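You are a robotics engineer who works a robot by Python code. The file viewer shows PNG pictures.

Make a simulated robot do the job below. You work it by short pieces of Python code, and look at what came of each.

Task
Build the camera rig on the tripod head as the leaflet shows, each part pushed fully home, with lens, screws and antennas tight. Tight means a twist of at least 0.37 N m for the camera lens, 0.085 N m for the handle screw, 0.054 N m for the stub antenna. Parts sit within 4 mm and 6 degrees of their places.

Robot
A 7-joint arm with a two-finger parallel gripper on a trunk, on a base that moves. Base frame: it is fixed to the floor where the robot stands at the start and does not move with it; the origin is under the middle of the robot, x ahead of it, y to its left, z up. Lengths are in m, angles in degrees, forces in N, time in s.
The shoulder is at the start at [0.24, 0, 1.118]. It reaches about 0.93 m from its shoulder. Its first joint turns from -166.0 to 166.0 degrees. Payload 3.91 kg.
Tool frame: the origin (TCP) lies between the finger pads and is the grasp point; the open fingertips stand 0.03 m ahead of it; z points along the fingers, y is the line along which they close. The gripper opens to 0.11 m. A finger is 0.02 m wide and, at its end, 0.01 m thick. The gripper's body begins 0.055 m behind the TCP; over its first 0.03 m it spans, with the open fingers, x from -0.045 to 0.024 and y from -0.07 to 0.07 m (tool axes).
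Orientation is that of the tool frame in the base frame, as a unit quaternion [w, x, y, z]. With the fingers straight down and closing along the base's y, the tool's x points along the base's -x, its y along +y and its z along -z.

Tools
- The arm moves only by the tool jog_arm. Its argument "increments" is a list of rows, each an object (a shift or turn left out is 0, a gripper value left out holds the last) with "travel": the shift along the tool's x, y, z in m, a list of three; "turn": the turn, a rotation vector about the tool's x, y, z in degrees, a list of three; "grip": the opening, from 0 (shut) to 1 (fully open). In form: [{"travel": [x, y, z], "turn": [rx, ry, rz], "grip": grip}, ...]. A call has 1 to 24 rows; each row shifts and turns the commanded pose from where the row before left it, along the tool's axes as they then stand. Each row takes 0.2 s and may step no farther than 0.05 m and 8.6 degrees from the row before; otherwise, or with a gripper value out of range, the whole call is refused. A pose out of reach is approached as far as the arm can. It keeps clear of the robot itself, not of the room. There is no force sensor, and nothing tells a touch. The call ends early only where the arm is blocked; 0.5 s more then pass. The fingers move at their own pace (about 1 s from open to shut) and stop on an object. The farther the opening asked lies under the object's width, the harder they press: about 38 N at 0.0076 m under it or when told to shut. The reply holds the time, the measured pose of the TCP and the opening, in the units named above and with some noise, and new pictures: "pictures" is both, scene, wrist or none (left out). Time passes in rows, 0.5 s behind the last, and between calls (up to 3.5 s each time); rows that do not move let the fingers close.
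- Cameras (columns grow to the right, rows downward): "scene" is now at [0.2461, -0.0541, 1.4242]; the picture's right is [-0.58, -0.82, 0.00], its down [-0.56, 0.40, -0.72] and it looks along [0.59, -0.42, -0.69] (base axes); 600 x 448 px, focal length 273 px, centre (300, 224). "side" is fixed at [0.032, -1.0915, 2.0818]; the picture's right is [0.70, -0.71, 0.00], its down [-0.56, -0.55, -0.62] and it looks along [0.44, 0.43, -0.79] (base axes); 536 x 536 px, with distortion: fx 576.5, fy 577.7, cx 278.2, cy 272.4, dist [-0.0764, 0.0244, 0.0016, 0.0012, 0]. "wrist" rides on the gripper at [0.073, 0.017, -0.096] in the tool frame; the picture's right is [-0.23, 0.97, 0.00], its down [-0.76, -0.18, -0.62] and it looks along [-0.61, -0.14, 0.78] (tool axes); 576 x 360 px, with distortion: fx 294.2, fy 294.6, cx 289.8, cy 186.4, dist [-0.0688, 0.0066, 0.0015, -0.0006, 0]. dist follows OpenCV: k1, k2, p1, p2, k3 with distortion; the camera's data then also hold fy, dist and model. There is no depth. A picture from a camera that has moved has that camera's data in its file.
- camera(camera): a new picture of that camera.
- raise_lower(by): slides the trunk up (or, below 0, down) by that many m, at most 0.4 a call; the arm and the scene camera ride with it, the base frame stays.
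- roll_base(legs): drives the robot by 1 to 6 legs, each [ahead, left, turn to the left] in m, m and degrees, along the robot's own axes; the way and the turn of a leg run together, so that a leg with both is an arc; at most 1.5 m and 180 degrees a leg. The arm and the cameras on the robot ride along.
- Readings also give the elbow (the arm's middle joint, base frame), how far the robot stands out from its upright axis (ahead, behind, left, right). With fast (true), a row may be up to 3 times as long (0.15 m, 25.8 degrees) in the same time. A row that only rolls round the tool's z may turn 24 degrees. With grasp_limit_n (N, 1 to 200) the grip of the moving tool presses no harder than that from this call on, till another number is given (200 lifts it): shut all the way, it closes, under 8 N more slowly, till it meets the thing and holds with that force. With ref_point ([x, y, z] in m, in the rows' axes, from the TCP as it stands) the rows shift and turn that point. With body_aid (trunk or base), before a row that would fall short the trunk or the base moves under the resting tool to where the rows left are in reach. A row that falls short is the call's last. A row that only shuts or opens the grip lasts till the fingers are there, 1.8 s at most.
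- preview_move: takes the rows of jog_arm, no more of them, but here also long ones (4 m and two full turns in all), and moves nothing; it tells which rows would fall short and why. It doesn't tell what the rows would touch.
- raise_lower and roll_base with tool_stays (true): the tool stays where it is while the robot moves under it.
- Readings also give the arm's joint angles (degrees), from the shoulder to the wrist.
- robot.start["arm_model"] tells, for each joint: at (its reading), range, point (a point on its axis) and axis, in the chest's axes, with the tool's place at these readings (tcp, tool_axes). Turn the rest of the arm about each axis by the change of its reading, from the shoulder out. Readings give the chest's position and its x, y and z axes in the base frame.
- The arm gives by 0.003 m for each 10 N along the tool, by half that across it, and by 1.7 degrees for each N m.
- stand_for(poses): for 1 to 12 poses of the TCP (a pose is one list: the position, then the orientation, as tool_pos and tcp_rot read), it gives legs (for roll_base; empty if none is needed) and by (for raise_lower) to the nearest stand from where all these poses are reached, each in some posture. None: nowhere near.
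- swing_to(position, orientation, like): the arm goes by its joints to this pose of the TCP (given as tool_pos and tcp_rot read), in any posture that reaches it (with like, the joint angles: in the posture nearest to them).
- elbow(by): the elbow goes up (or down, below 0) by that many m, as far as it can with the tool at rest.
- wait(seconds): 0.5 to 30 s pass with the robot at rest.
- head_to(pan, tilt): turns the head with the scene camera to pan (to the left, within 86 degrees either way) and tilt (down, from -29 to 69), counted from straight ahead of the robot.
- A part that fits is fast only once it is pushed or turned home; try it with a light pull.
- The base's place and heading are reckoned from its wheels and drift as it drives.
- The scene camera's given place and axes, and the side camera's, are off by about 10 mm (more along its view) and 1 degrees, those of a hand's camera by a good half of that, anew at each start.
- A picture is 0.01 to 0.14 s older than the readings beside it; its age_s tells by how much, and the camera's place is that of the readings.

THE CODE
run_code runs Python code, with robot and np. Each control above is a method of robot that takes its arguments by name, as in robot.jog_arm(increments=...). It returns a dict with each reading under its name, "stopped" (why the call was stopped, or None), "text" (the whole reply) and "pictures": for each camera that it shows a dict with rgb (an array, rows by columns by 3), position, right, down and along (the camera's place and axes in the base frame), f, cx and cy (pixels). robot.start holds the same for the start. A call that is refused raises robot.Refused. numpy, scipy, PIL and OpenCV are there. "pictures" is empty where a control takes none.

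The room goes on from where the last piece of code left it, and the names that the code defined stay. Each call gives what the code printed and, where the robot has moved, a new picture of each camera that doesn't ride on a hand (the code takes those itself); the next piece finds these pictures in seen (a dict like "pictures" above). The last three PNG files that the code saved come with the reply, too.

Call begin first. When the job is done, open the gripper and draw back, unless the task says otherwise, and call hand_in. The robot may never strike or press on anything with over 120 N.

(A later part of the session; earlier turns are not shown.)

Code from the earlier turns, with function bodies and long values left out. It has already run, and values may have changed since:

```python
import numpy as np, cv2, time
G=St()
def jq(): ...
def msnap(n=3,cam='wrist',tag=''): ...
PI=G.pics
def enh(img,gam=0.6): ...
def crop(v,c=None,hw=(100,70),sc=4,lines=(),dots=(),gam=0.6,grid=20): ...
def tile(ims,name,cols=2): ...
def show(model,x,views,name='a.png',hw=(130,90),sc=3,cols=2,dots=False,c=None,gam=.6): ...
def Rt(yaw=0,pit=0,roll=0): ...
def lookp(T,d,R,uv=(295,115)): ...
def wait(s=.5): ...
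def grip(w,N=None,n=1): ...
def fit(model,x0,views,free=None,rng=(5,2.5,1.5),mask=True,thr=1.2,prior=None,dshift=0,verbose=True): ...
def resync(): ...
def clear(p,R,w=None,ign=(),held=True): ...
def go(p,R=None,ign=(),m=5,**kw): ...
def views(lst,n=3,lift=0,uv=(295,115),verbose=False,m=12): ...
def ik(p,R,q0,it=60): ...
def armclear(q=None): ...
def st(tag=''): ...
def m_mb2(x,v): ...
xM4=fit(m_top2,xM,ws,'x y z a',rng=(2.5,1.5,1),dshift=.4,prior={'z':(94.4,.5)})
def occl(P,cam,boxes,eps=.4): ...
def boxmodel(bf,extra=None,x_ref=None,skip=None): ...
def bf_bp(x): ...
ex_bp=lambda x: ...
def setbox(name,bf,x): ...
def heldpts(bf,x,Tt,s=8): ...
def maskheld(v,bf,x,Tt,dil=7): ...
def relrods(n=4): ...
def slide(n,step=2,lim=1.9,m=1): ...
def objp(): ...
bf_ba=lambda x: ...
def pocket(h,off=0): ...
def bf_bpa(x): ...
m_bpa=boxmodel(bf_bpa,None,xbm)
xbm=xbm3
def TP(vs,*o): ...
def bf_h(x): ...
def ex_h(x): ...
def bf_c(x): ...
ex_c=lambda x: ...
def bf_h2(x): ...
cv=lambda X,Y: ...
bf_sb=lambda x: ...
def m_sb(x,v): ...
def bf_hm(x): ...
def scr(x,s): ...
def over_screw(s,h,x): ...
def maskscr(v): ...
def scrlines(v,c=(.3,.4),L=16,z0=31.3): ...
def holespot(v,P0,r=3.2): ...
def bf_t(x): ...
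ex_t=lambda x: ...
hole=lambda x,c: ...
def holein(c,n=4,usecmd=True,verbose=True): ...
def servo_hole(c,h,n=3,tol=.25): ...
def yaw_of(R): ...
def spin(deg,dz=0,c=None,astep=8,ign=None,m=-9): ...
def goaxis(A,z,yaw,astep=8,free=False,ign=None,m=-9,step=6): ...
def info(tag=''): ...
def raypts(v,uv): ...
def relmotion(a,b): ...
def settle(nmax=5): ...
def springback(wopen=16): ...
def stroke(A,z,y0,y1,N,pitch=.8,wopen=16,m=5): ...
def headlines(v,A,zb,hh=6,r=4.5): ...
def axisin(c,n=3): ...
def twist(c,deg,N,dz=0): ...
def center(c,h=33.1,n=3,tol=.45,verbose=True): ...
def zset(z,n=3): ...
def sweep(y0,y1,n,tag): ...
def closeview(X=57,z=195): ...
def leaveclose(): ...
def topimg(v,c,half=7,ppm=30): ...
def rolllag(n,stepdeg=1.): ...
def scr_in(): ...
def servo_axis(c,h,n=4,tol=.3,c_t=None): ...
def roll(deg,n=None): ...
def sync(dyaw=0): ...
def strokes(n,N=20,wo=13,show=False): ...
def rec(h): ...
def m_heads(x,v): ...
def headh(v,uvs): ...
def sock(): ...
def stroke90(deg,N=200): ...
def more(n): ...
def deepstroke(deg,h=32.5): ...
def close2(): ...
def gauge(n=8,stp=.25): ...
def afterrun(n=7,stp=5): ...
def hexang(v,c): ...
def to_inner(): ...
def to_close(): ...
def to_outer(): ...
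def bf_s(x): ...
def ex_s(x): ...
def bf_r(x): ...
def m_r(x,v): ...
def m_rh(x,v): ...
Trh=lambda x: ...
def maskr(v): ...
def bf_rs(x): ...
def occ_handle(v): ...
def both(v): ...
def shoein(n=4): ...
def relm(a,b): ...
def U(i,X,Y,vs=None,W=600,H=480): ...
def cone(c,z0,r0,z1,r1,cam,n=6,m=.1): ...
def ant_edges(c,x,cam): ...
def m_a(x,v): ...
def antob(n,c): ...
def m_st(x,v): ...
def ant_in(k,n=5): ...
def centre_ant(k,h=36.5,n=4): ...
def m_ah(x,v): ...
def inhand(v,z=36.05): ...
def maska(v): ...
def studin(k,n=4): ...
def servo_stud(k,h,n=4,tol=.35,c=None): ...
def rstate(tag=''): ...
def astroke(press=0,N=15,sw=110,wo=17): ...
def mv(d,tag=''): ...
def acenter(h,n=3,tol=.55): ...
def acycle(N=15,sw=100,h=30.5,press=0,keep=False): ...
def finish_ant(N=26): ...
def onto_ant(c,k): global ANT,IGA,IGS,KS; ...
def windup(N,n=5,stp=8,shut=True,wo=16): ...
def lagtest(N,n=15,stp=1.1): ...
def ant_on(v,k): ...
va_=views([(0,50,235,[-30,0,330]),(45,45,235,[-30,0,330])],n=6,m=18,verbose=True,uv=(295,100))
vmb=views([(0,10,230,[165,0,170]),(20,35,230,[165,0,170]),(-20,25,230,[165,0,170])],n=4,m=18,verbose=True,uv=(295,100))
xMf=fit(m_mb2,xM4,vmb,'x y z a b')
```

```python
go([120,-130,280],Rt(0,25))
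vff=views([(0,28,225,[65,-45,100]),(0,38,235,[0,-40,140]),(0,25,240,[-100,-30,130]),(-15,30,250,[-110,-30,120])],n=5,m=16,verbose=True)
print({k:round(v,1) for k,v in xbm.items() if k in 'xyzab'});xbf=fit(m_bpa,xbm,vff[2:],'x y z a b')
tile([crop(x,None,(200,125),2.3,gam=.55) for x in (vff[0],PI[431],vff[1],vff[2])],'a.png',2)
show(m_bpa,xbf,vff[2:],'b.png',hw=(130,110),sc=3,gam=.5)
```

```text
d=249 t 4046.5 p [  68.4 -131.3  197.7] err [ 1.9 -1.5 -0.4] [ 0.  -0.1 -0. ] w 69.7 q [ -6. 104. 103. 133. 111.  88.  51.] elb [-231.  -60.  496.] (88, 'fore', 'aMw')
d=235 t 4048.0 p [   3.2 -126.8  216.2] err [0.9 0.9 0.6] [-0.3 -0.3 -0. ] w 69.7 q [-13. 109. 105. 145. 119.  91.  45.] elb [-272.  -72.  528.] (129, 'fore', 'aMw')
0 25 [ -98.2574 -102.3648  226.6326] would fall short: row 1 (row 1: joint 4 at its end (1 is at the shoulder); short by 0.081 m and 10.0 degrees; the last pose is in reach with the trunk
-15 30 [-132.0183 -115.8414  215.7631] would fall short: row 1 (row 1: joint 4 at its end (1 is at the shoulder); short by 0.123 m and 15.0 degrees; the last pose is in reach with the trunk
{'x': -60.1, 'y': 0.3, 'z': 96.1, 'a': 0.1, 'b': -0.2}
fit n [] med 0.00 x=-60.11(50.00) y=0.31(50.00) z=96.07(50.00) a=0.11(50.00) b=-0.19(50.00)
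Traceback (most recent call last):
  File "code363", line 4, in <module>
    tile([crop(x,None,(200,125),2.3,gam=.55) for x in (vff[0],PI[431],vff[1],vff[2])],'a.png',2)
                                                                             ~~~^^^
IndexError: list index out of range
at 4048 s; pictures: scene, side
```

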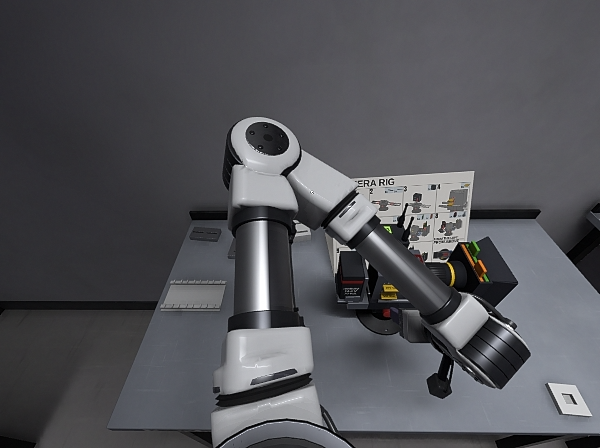

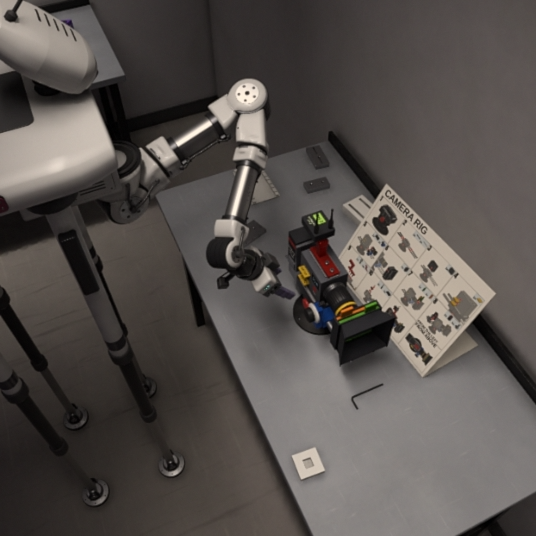

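```python
tile([crop(x,None,(200,125),2.3,gam=.55) for x in (vff[0],PI[431],vff[1],PI[356])],'a.png',2)
go([0,-125,250],Rt(0,15));go([-90,-110,260],Rt(0,0))
vbp=views([(0,5,230,[-100,-35,130]),(-25,8,240,[-120,-30,120])],n=5,m=16,verbose=True,uv=(295,80))
xbf=fit(m_bpa,xbm,vbp+vff[1:],'x y z a b')
show(m_bpa,xbf,vbp,'b.png',hw=(130,110),sc=3,gam=.5)
```

```text
d=318 t 4052.2 p [-98.6 -78.  329. ] err [-1.3 -0.   0.3] [ 0.  -0.4 -0.2] w 69.7 q [-47. 106.  76. 131.  74.  88.  95.] elb [-455. -156.  527.] (131, 'fore', 'aMw')
d=264 t 4054.1 p [-128.8  -59.8  267.8] err [-1.6 -0.5 -0. ] [-0.1  0.   0.1] w 69.7 q [-53.  98.  84. 134.  86.  84. 123.] elb [-490. -172.  474.] (103, 'fore', 'aMw')
fit n [232, 246, 180] med 0.50 x=-60.46(0.11) y=-0.74(0.10) z=96.02(0.11) a=-0.19(0.12) b=-0.16(0.07)
at 4054 s; pictures: scene, side, a.png, b.png
```

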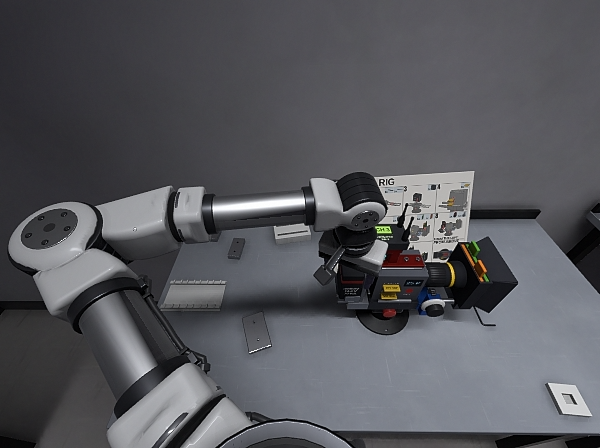

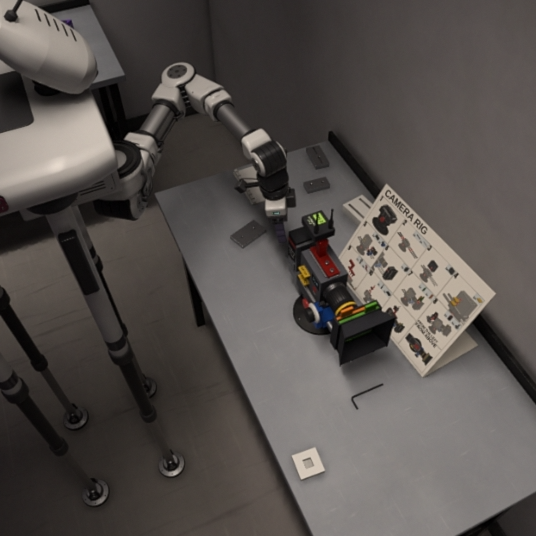

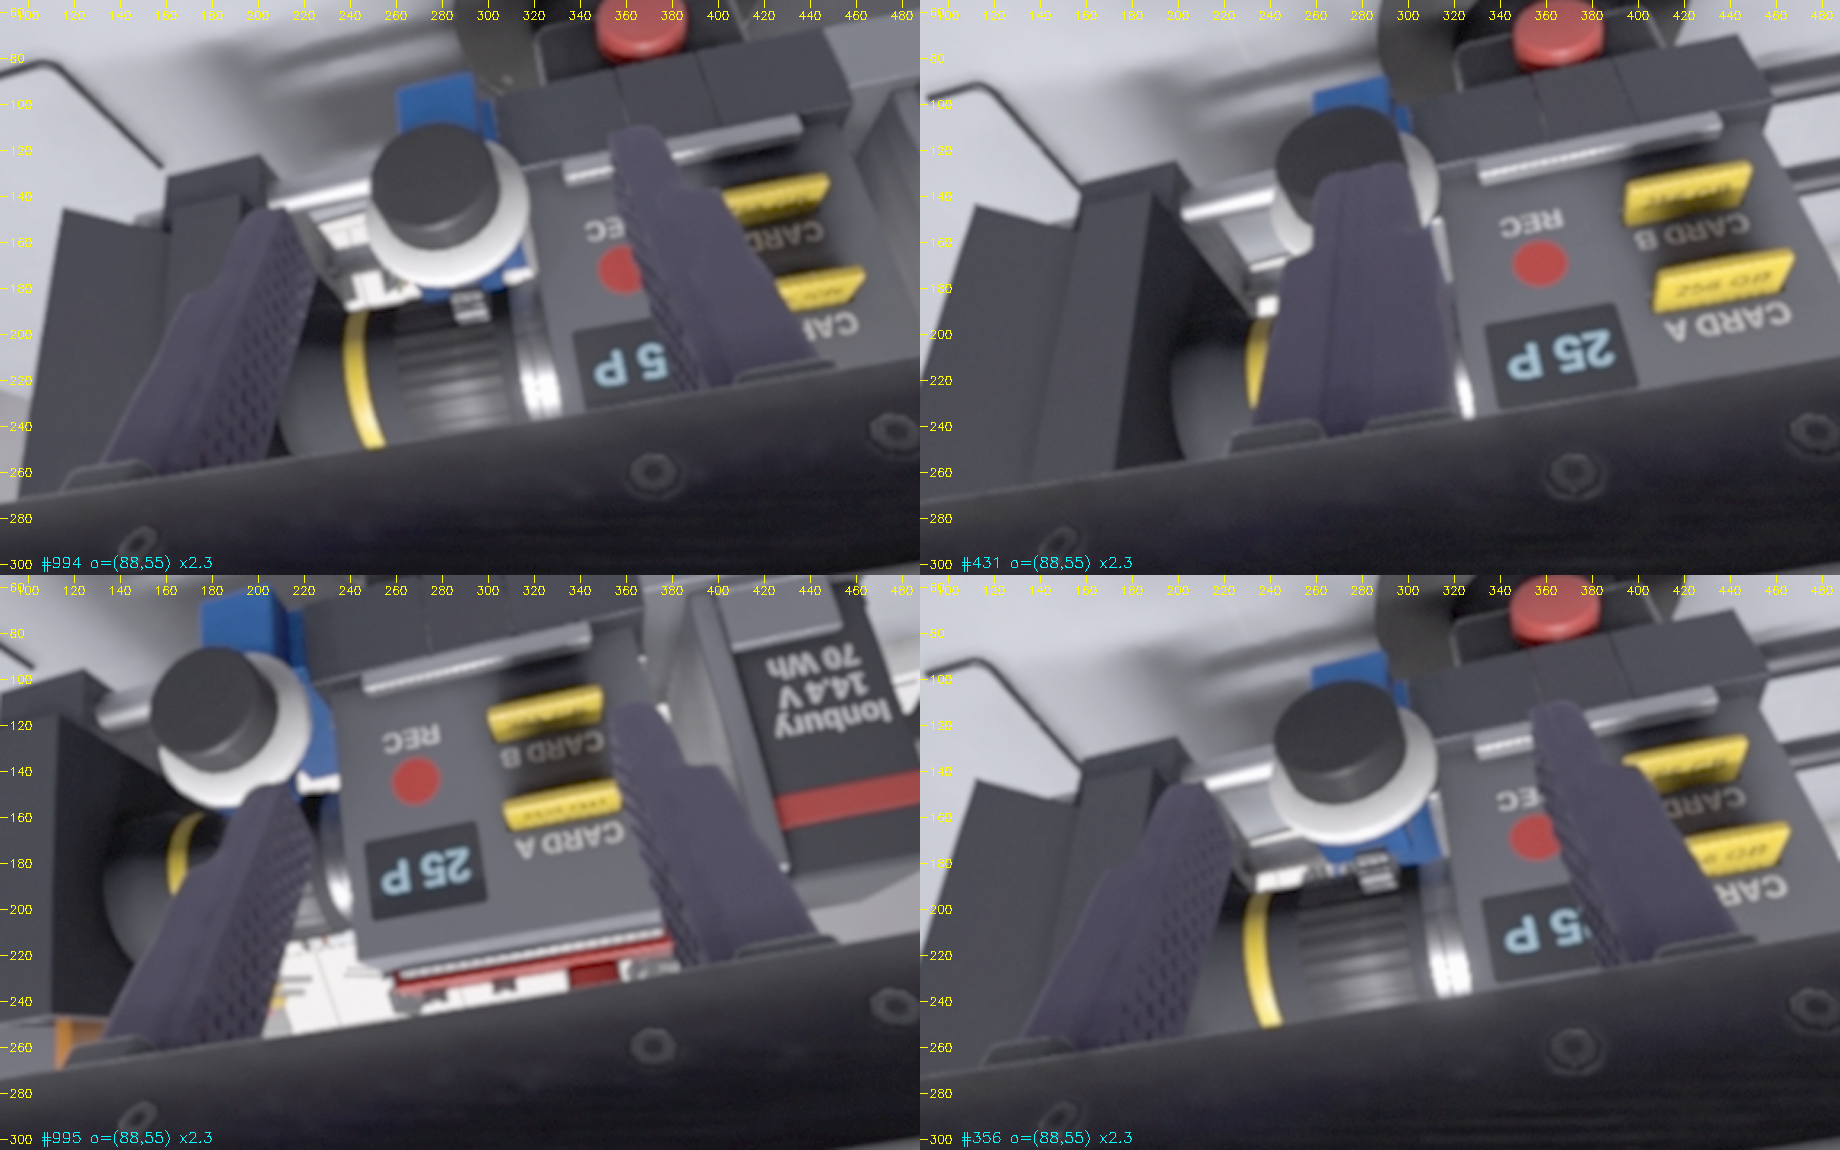

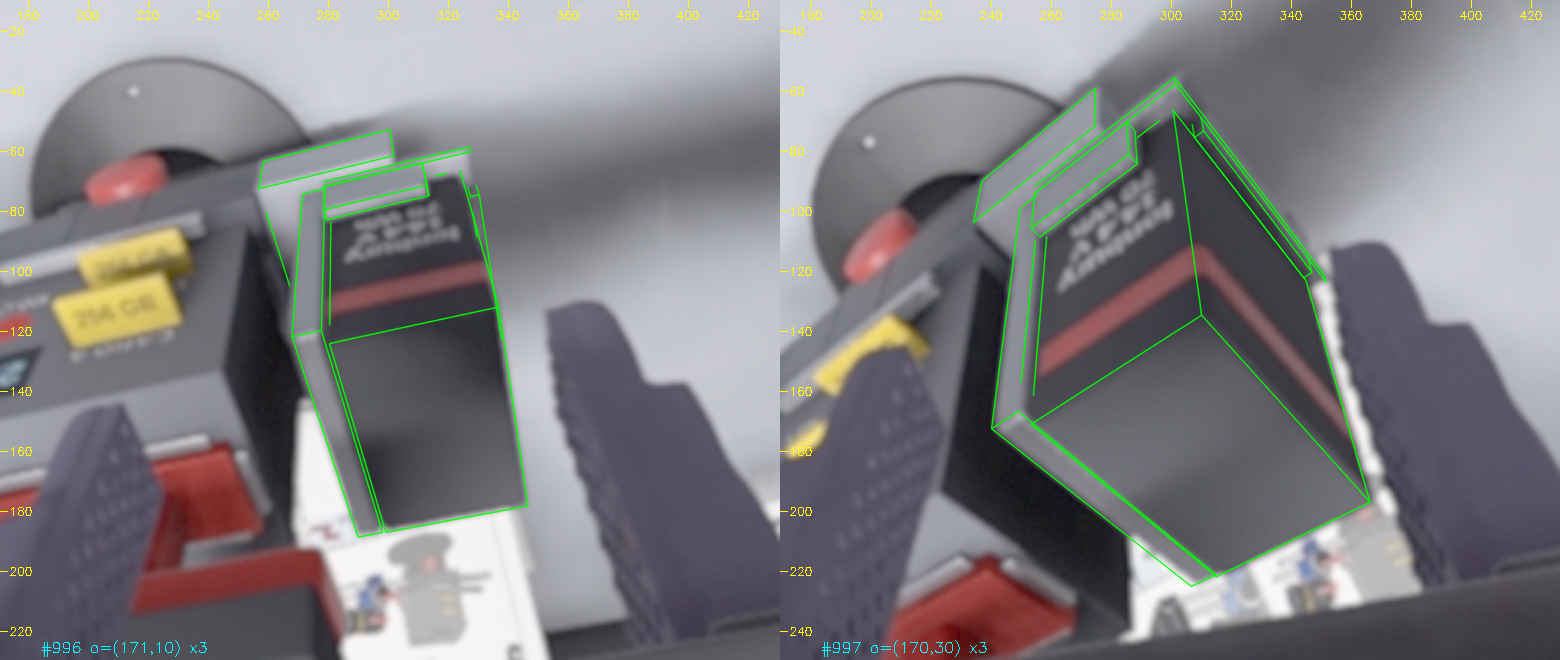

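```python
go([-200,-70,310],Rt(-10,0));go([-330,-60,380],Rt(20,0));grip(110,n=2);go([-420,-60,400],Rt(30,0));wait(2);st()
sv=msnap(8,'scene');sd=msnap(8,'side')
tile([crop(sv,(425,270),(115,85),4,gam=.6),crop(sd,(340,290),(100,100),3.4,gam=.6)],'a.png')
```

```text
t 4061.2 p [-421.8  -60.4  400.4] err [-1.7 -0.4  0.4] [ 0.   0.  -0.2] w 109.9 q [-89. 104.  69. 115.  68. 102. 119.] elb [-572. -376.  518.] (360, 'upper', 'rx')
at 4061 s; pictures: scene, side, a.png
```

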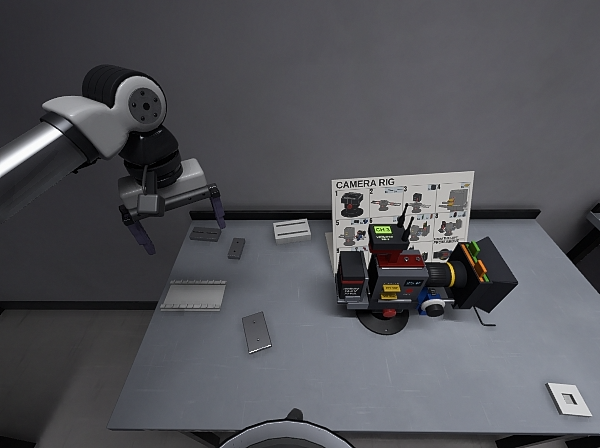

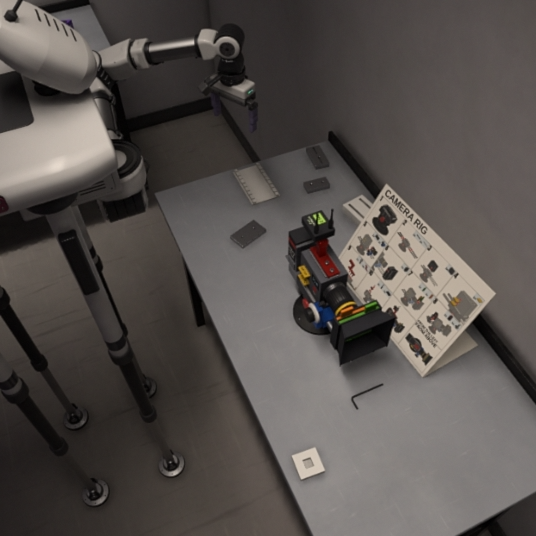

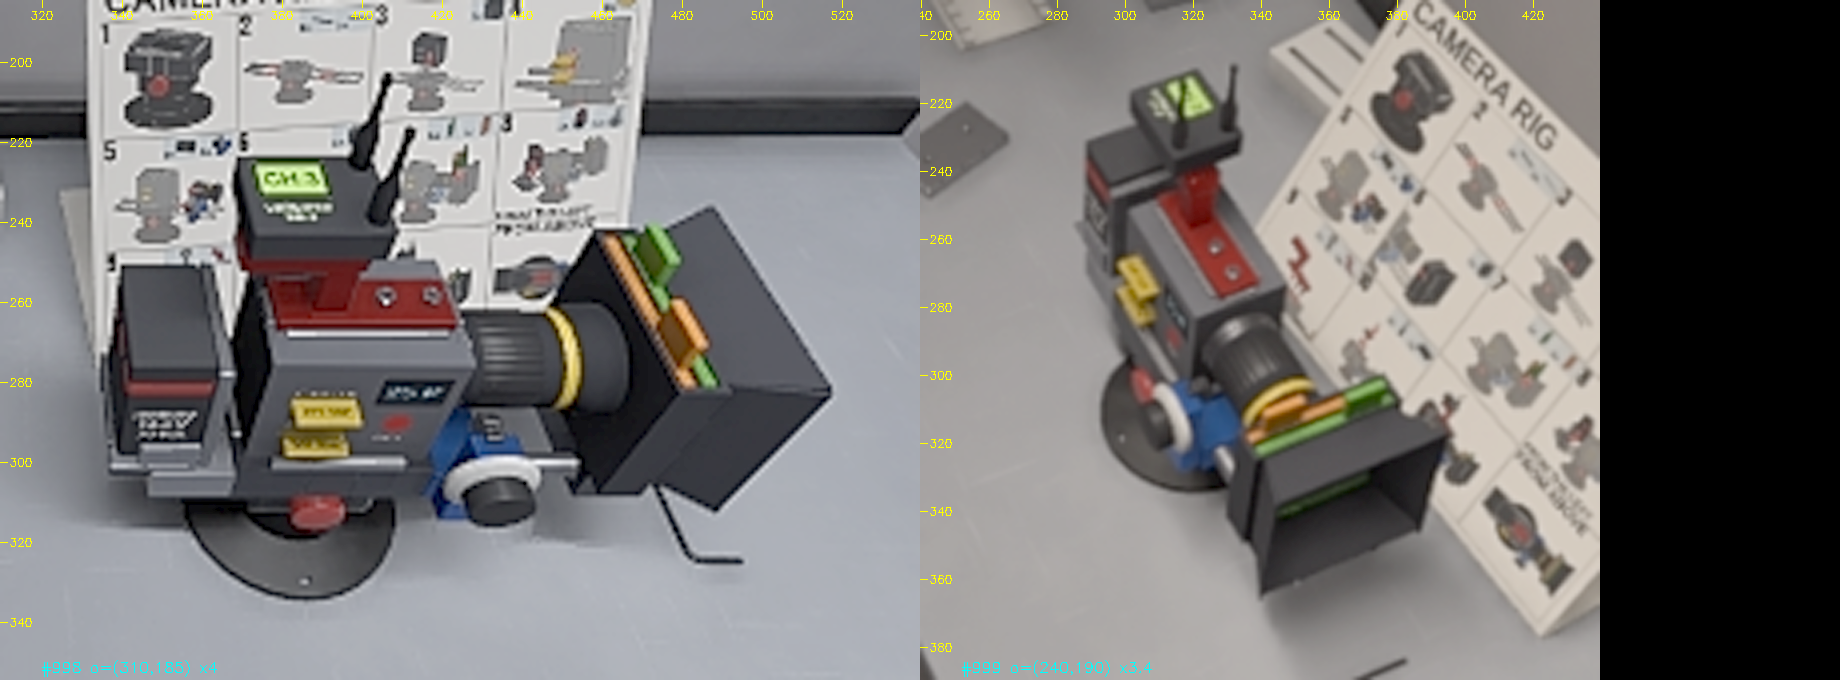

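```python
s0=robot.start['pictures']['side']['rgb']
f=lambda im:enh(cv2.resize(im[120:500,140:500],None,fx=2.6,fy=2.6,interpolation=cv2.INTER_CUBIC),.7)
tile([f(s0),f(sd['rgb'])],'a.png')
```

```text
at 4061 s; pictures: a.png
```

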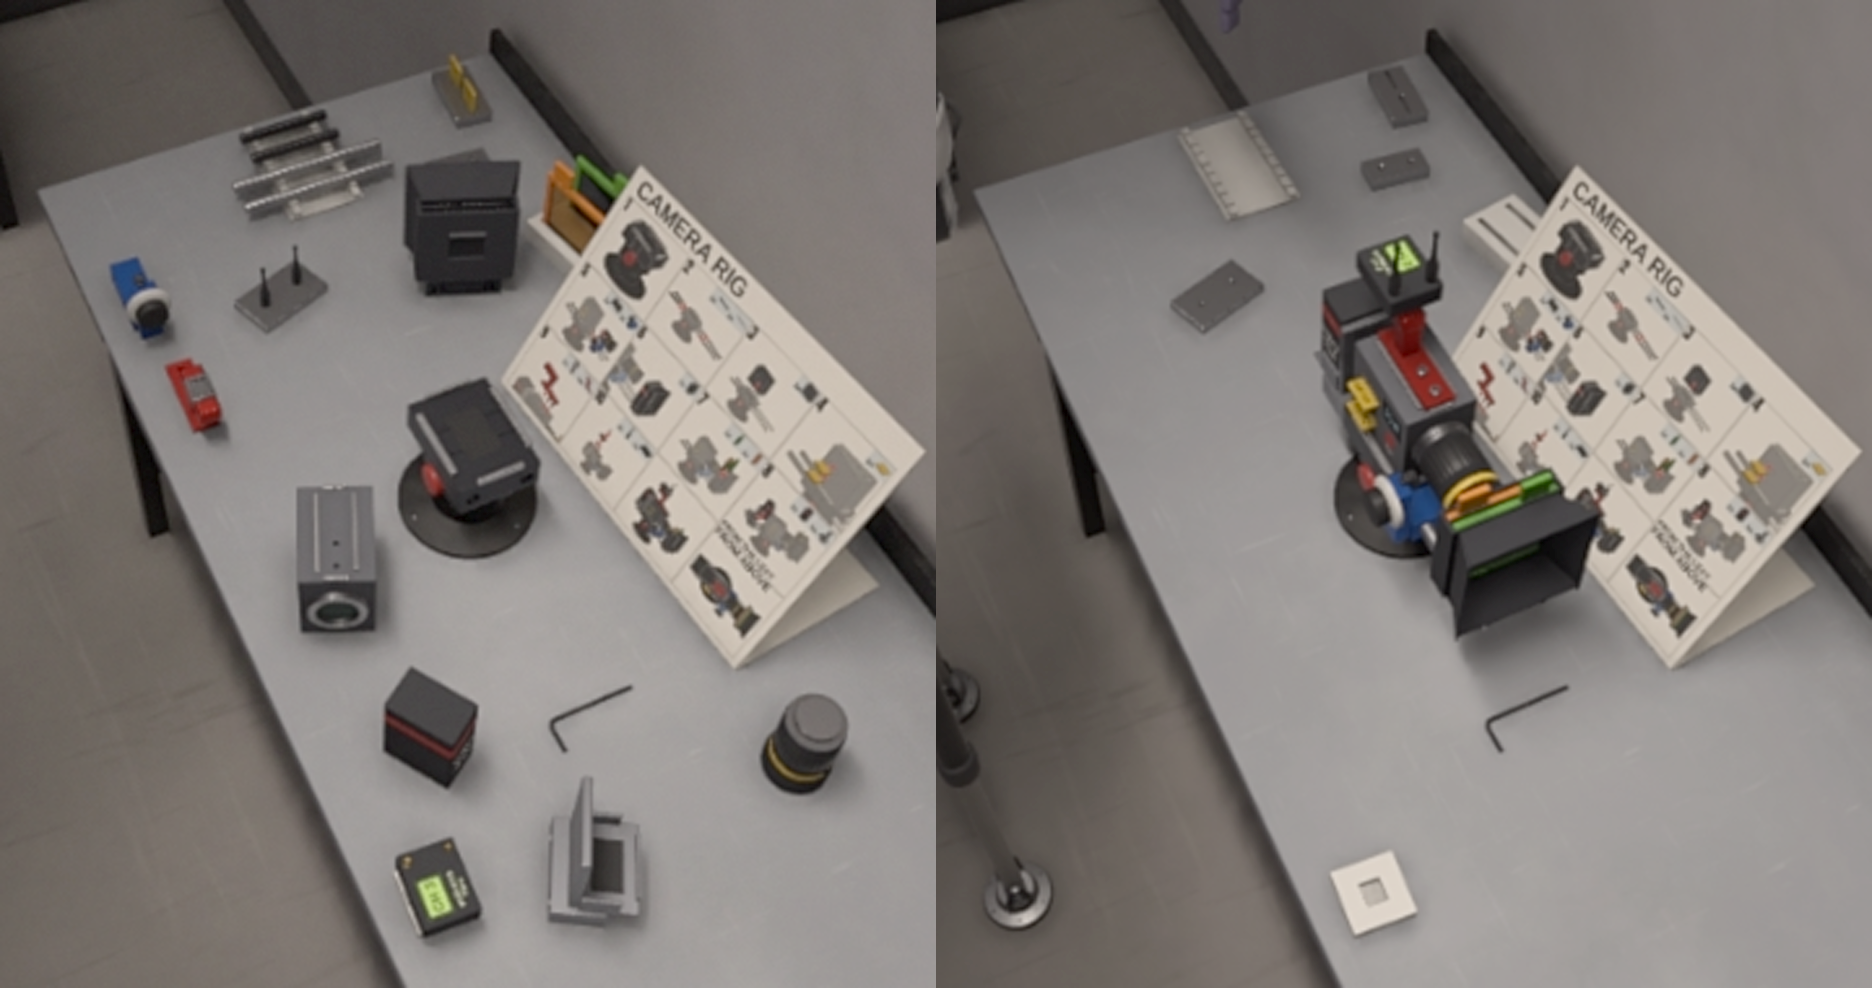

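Request:
hand_in()

```text
Handed in.
```

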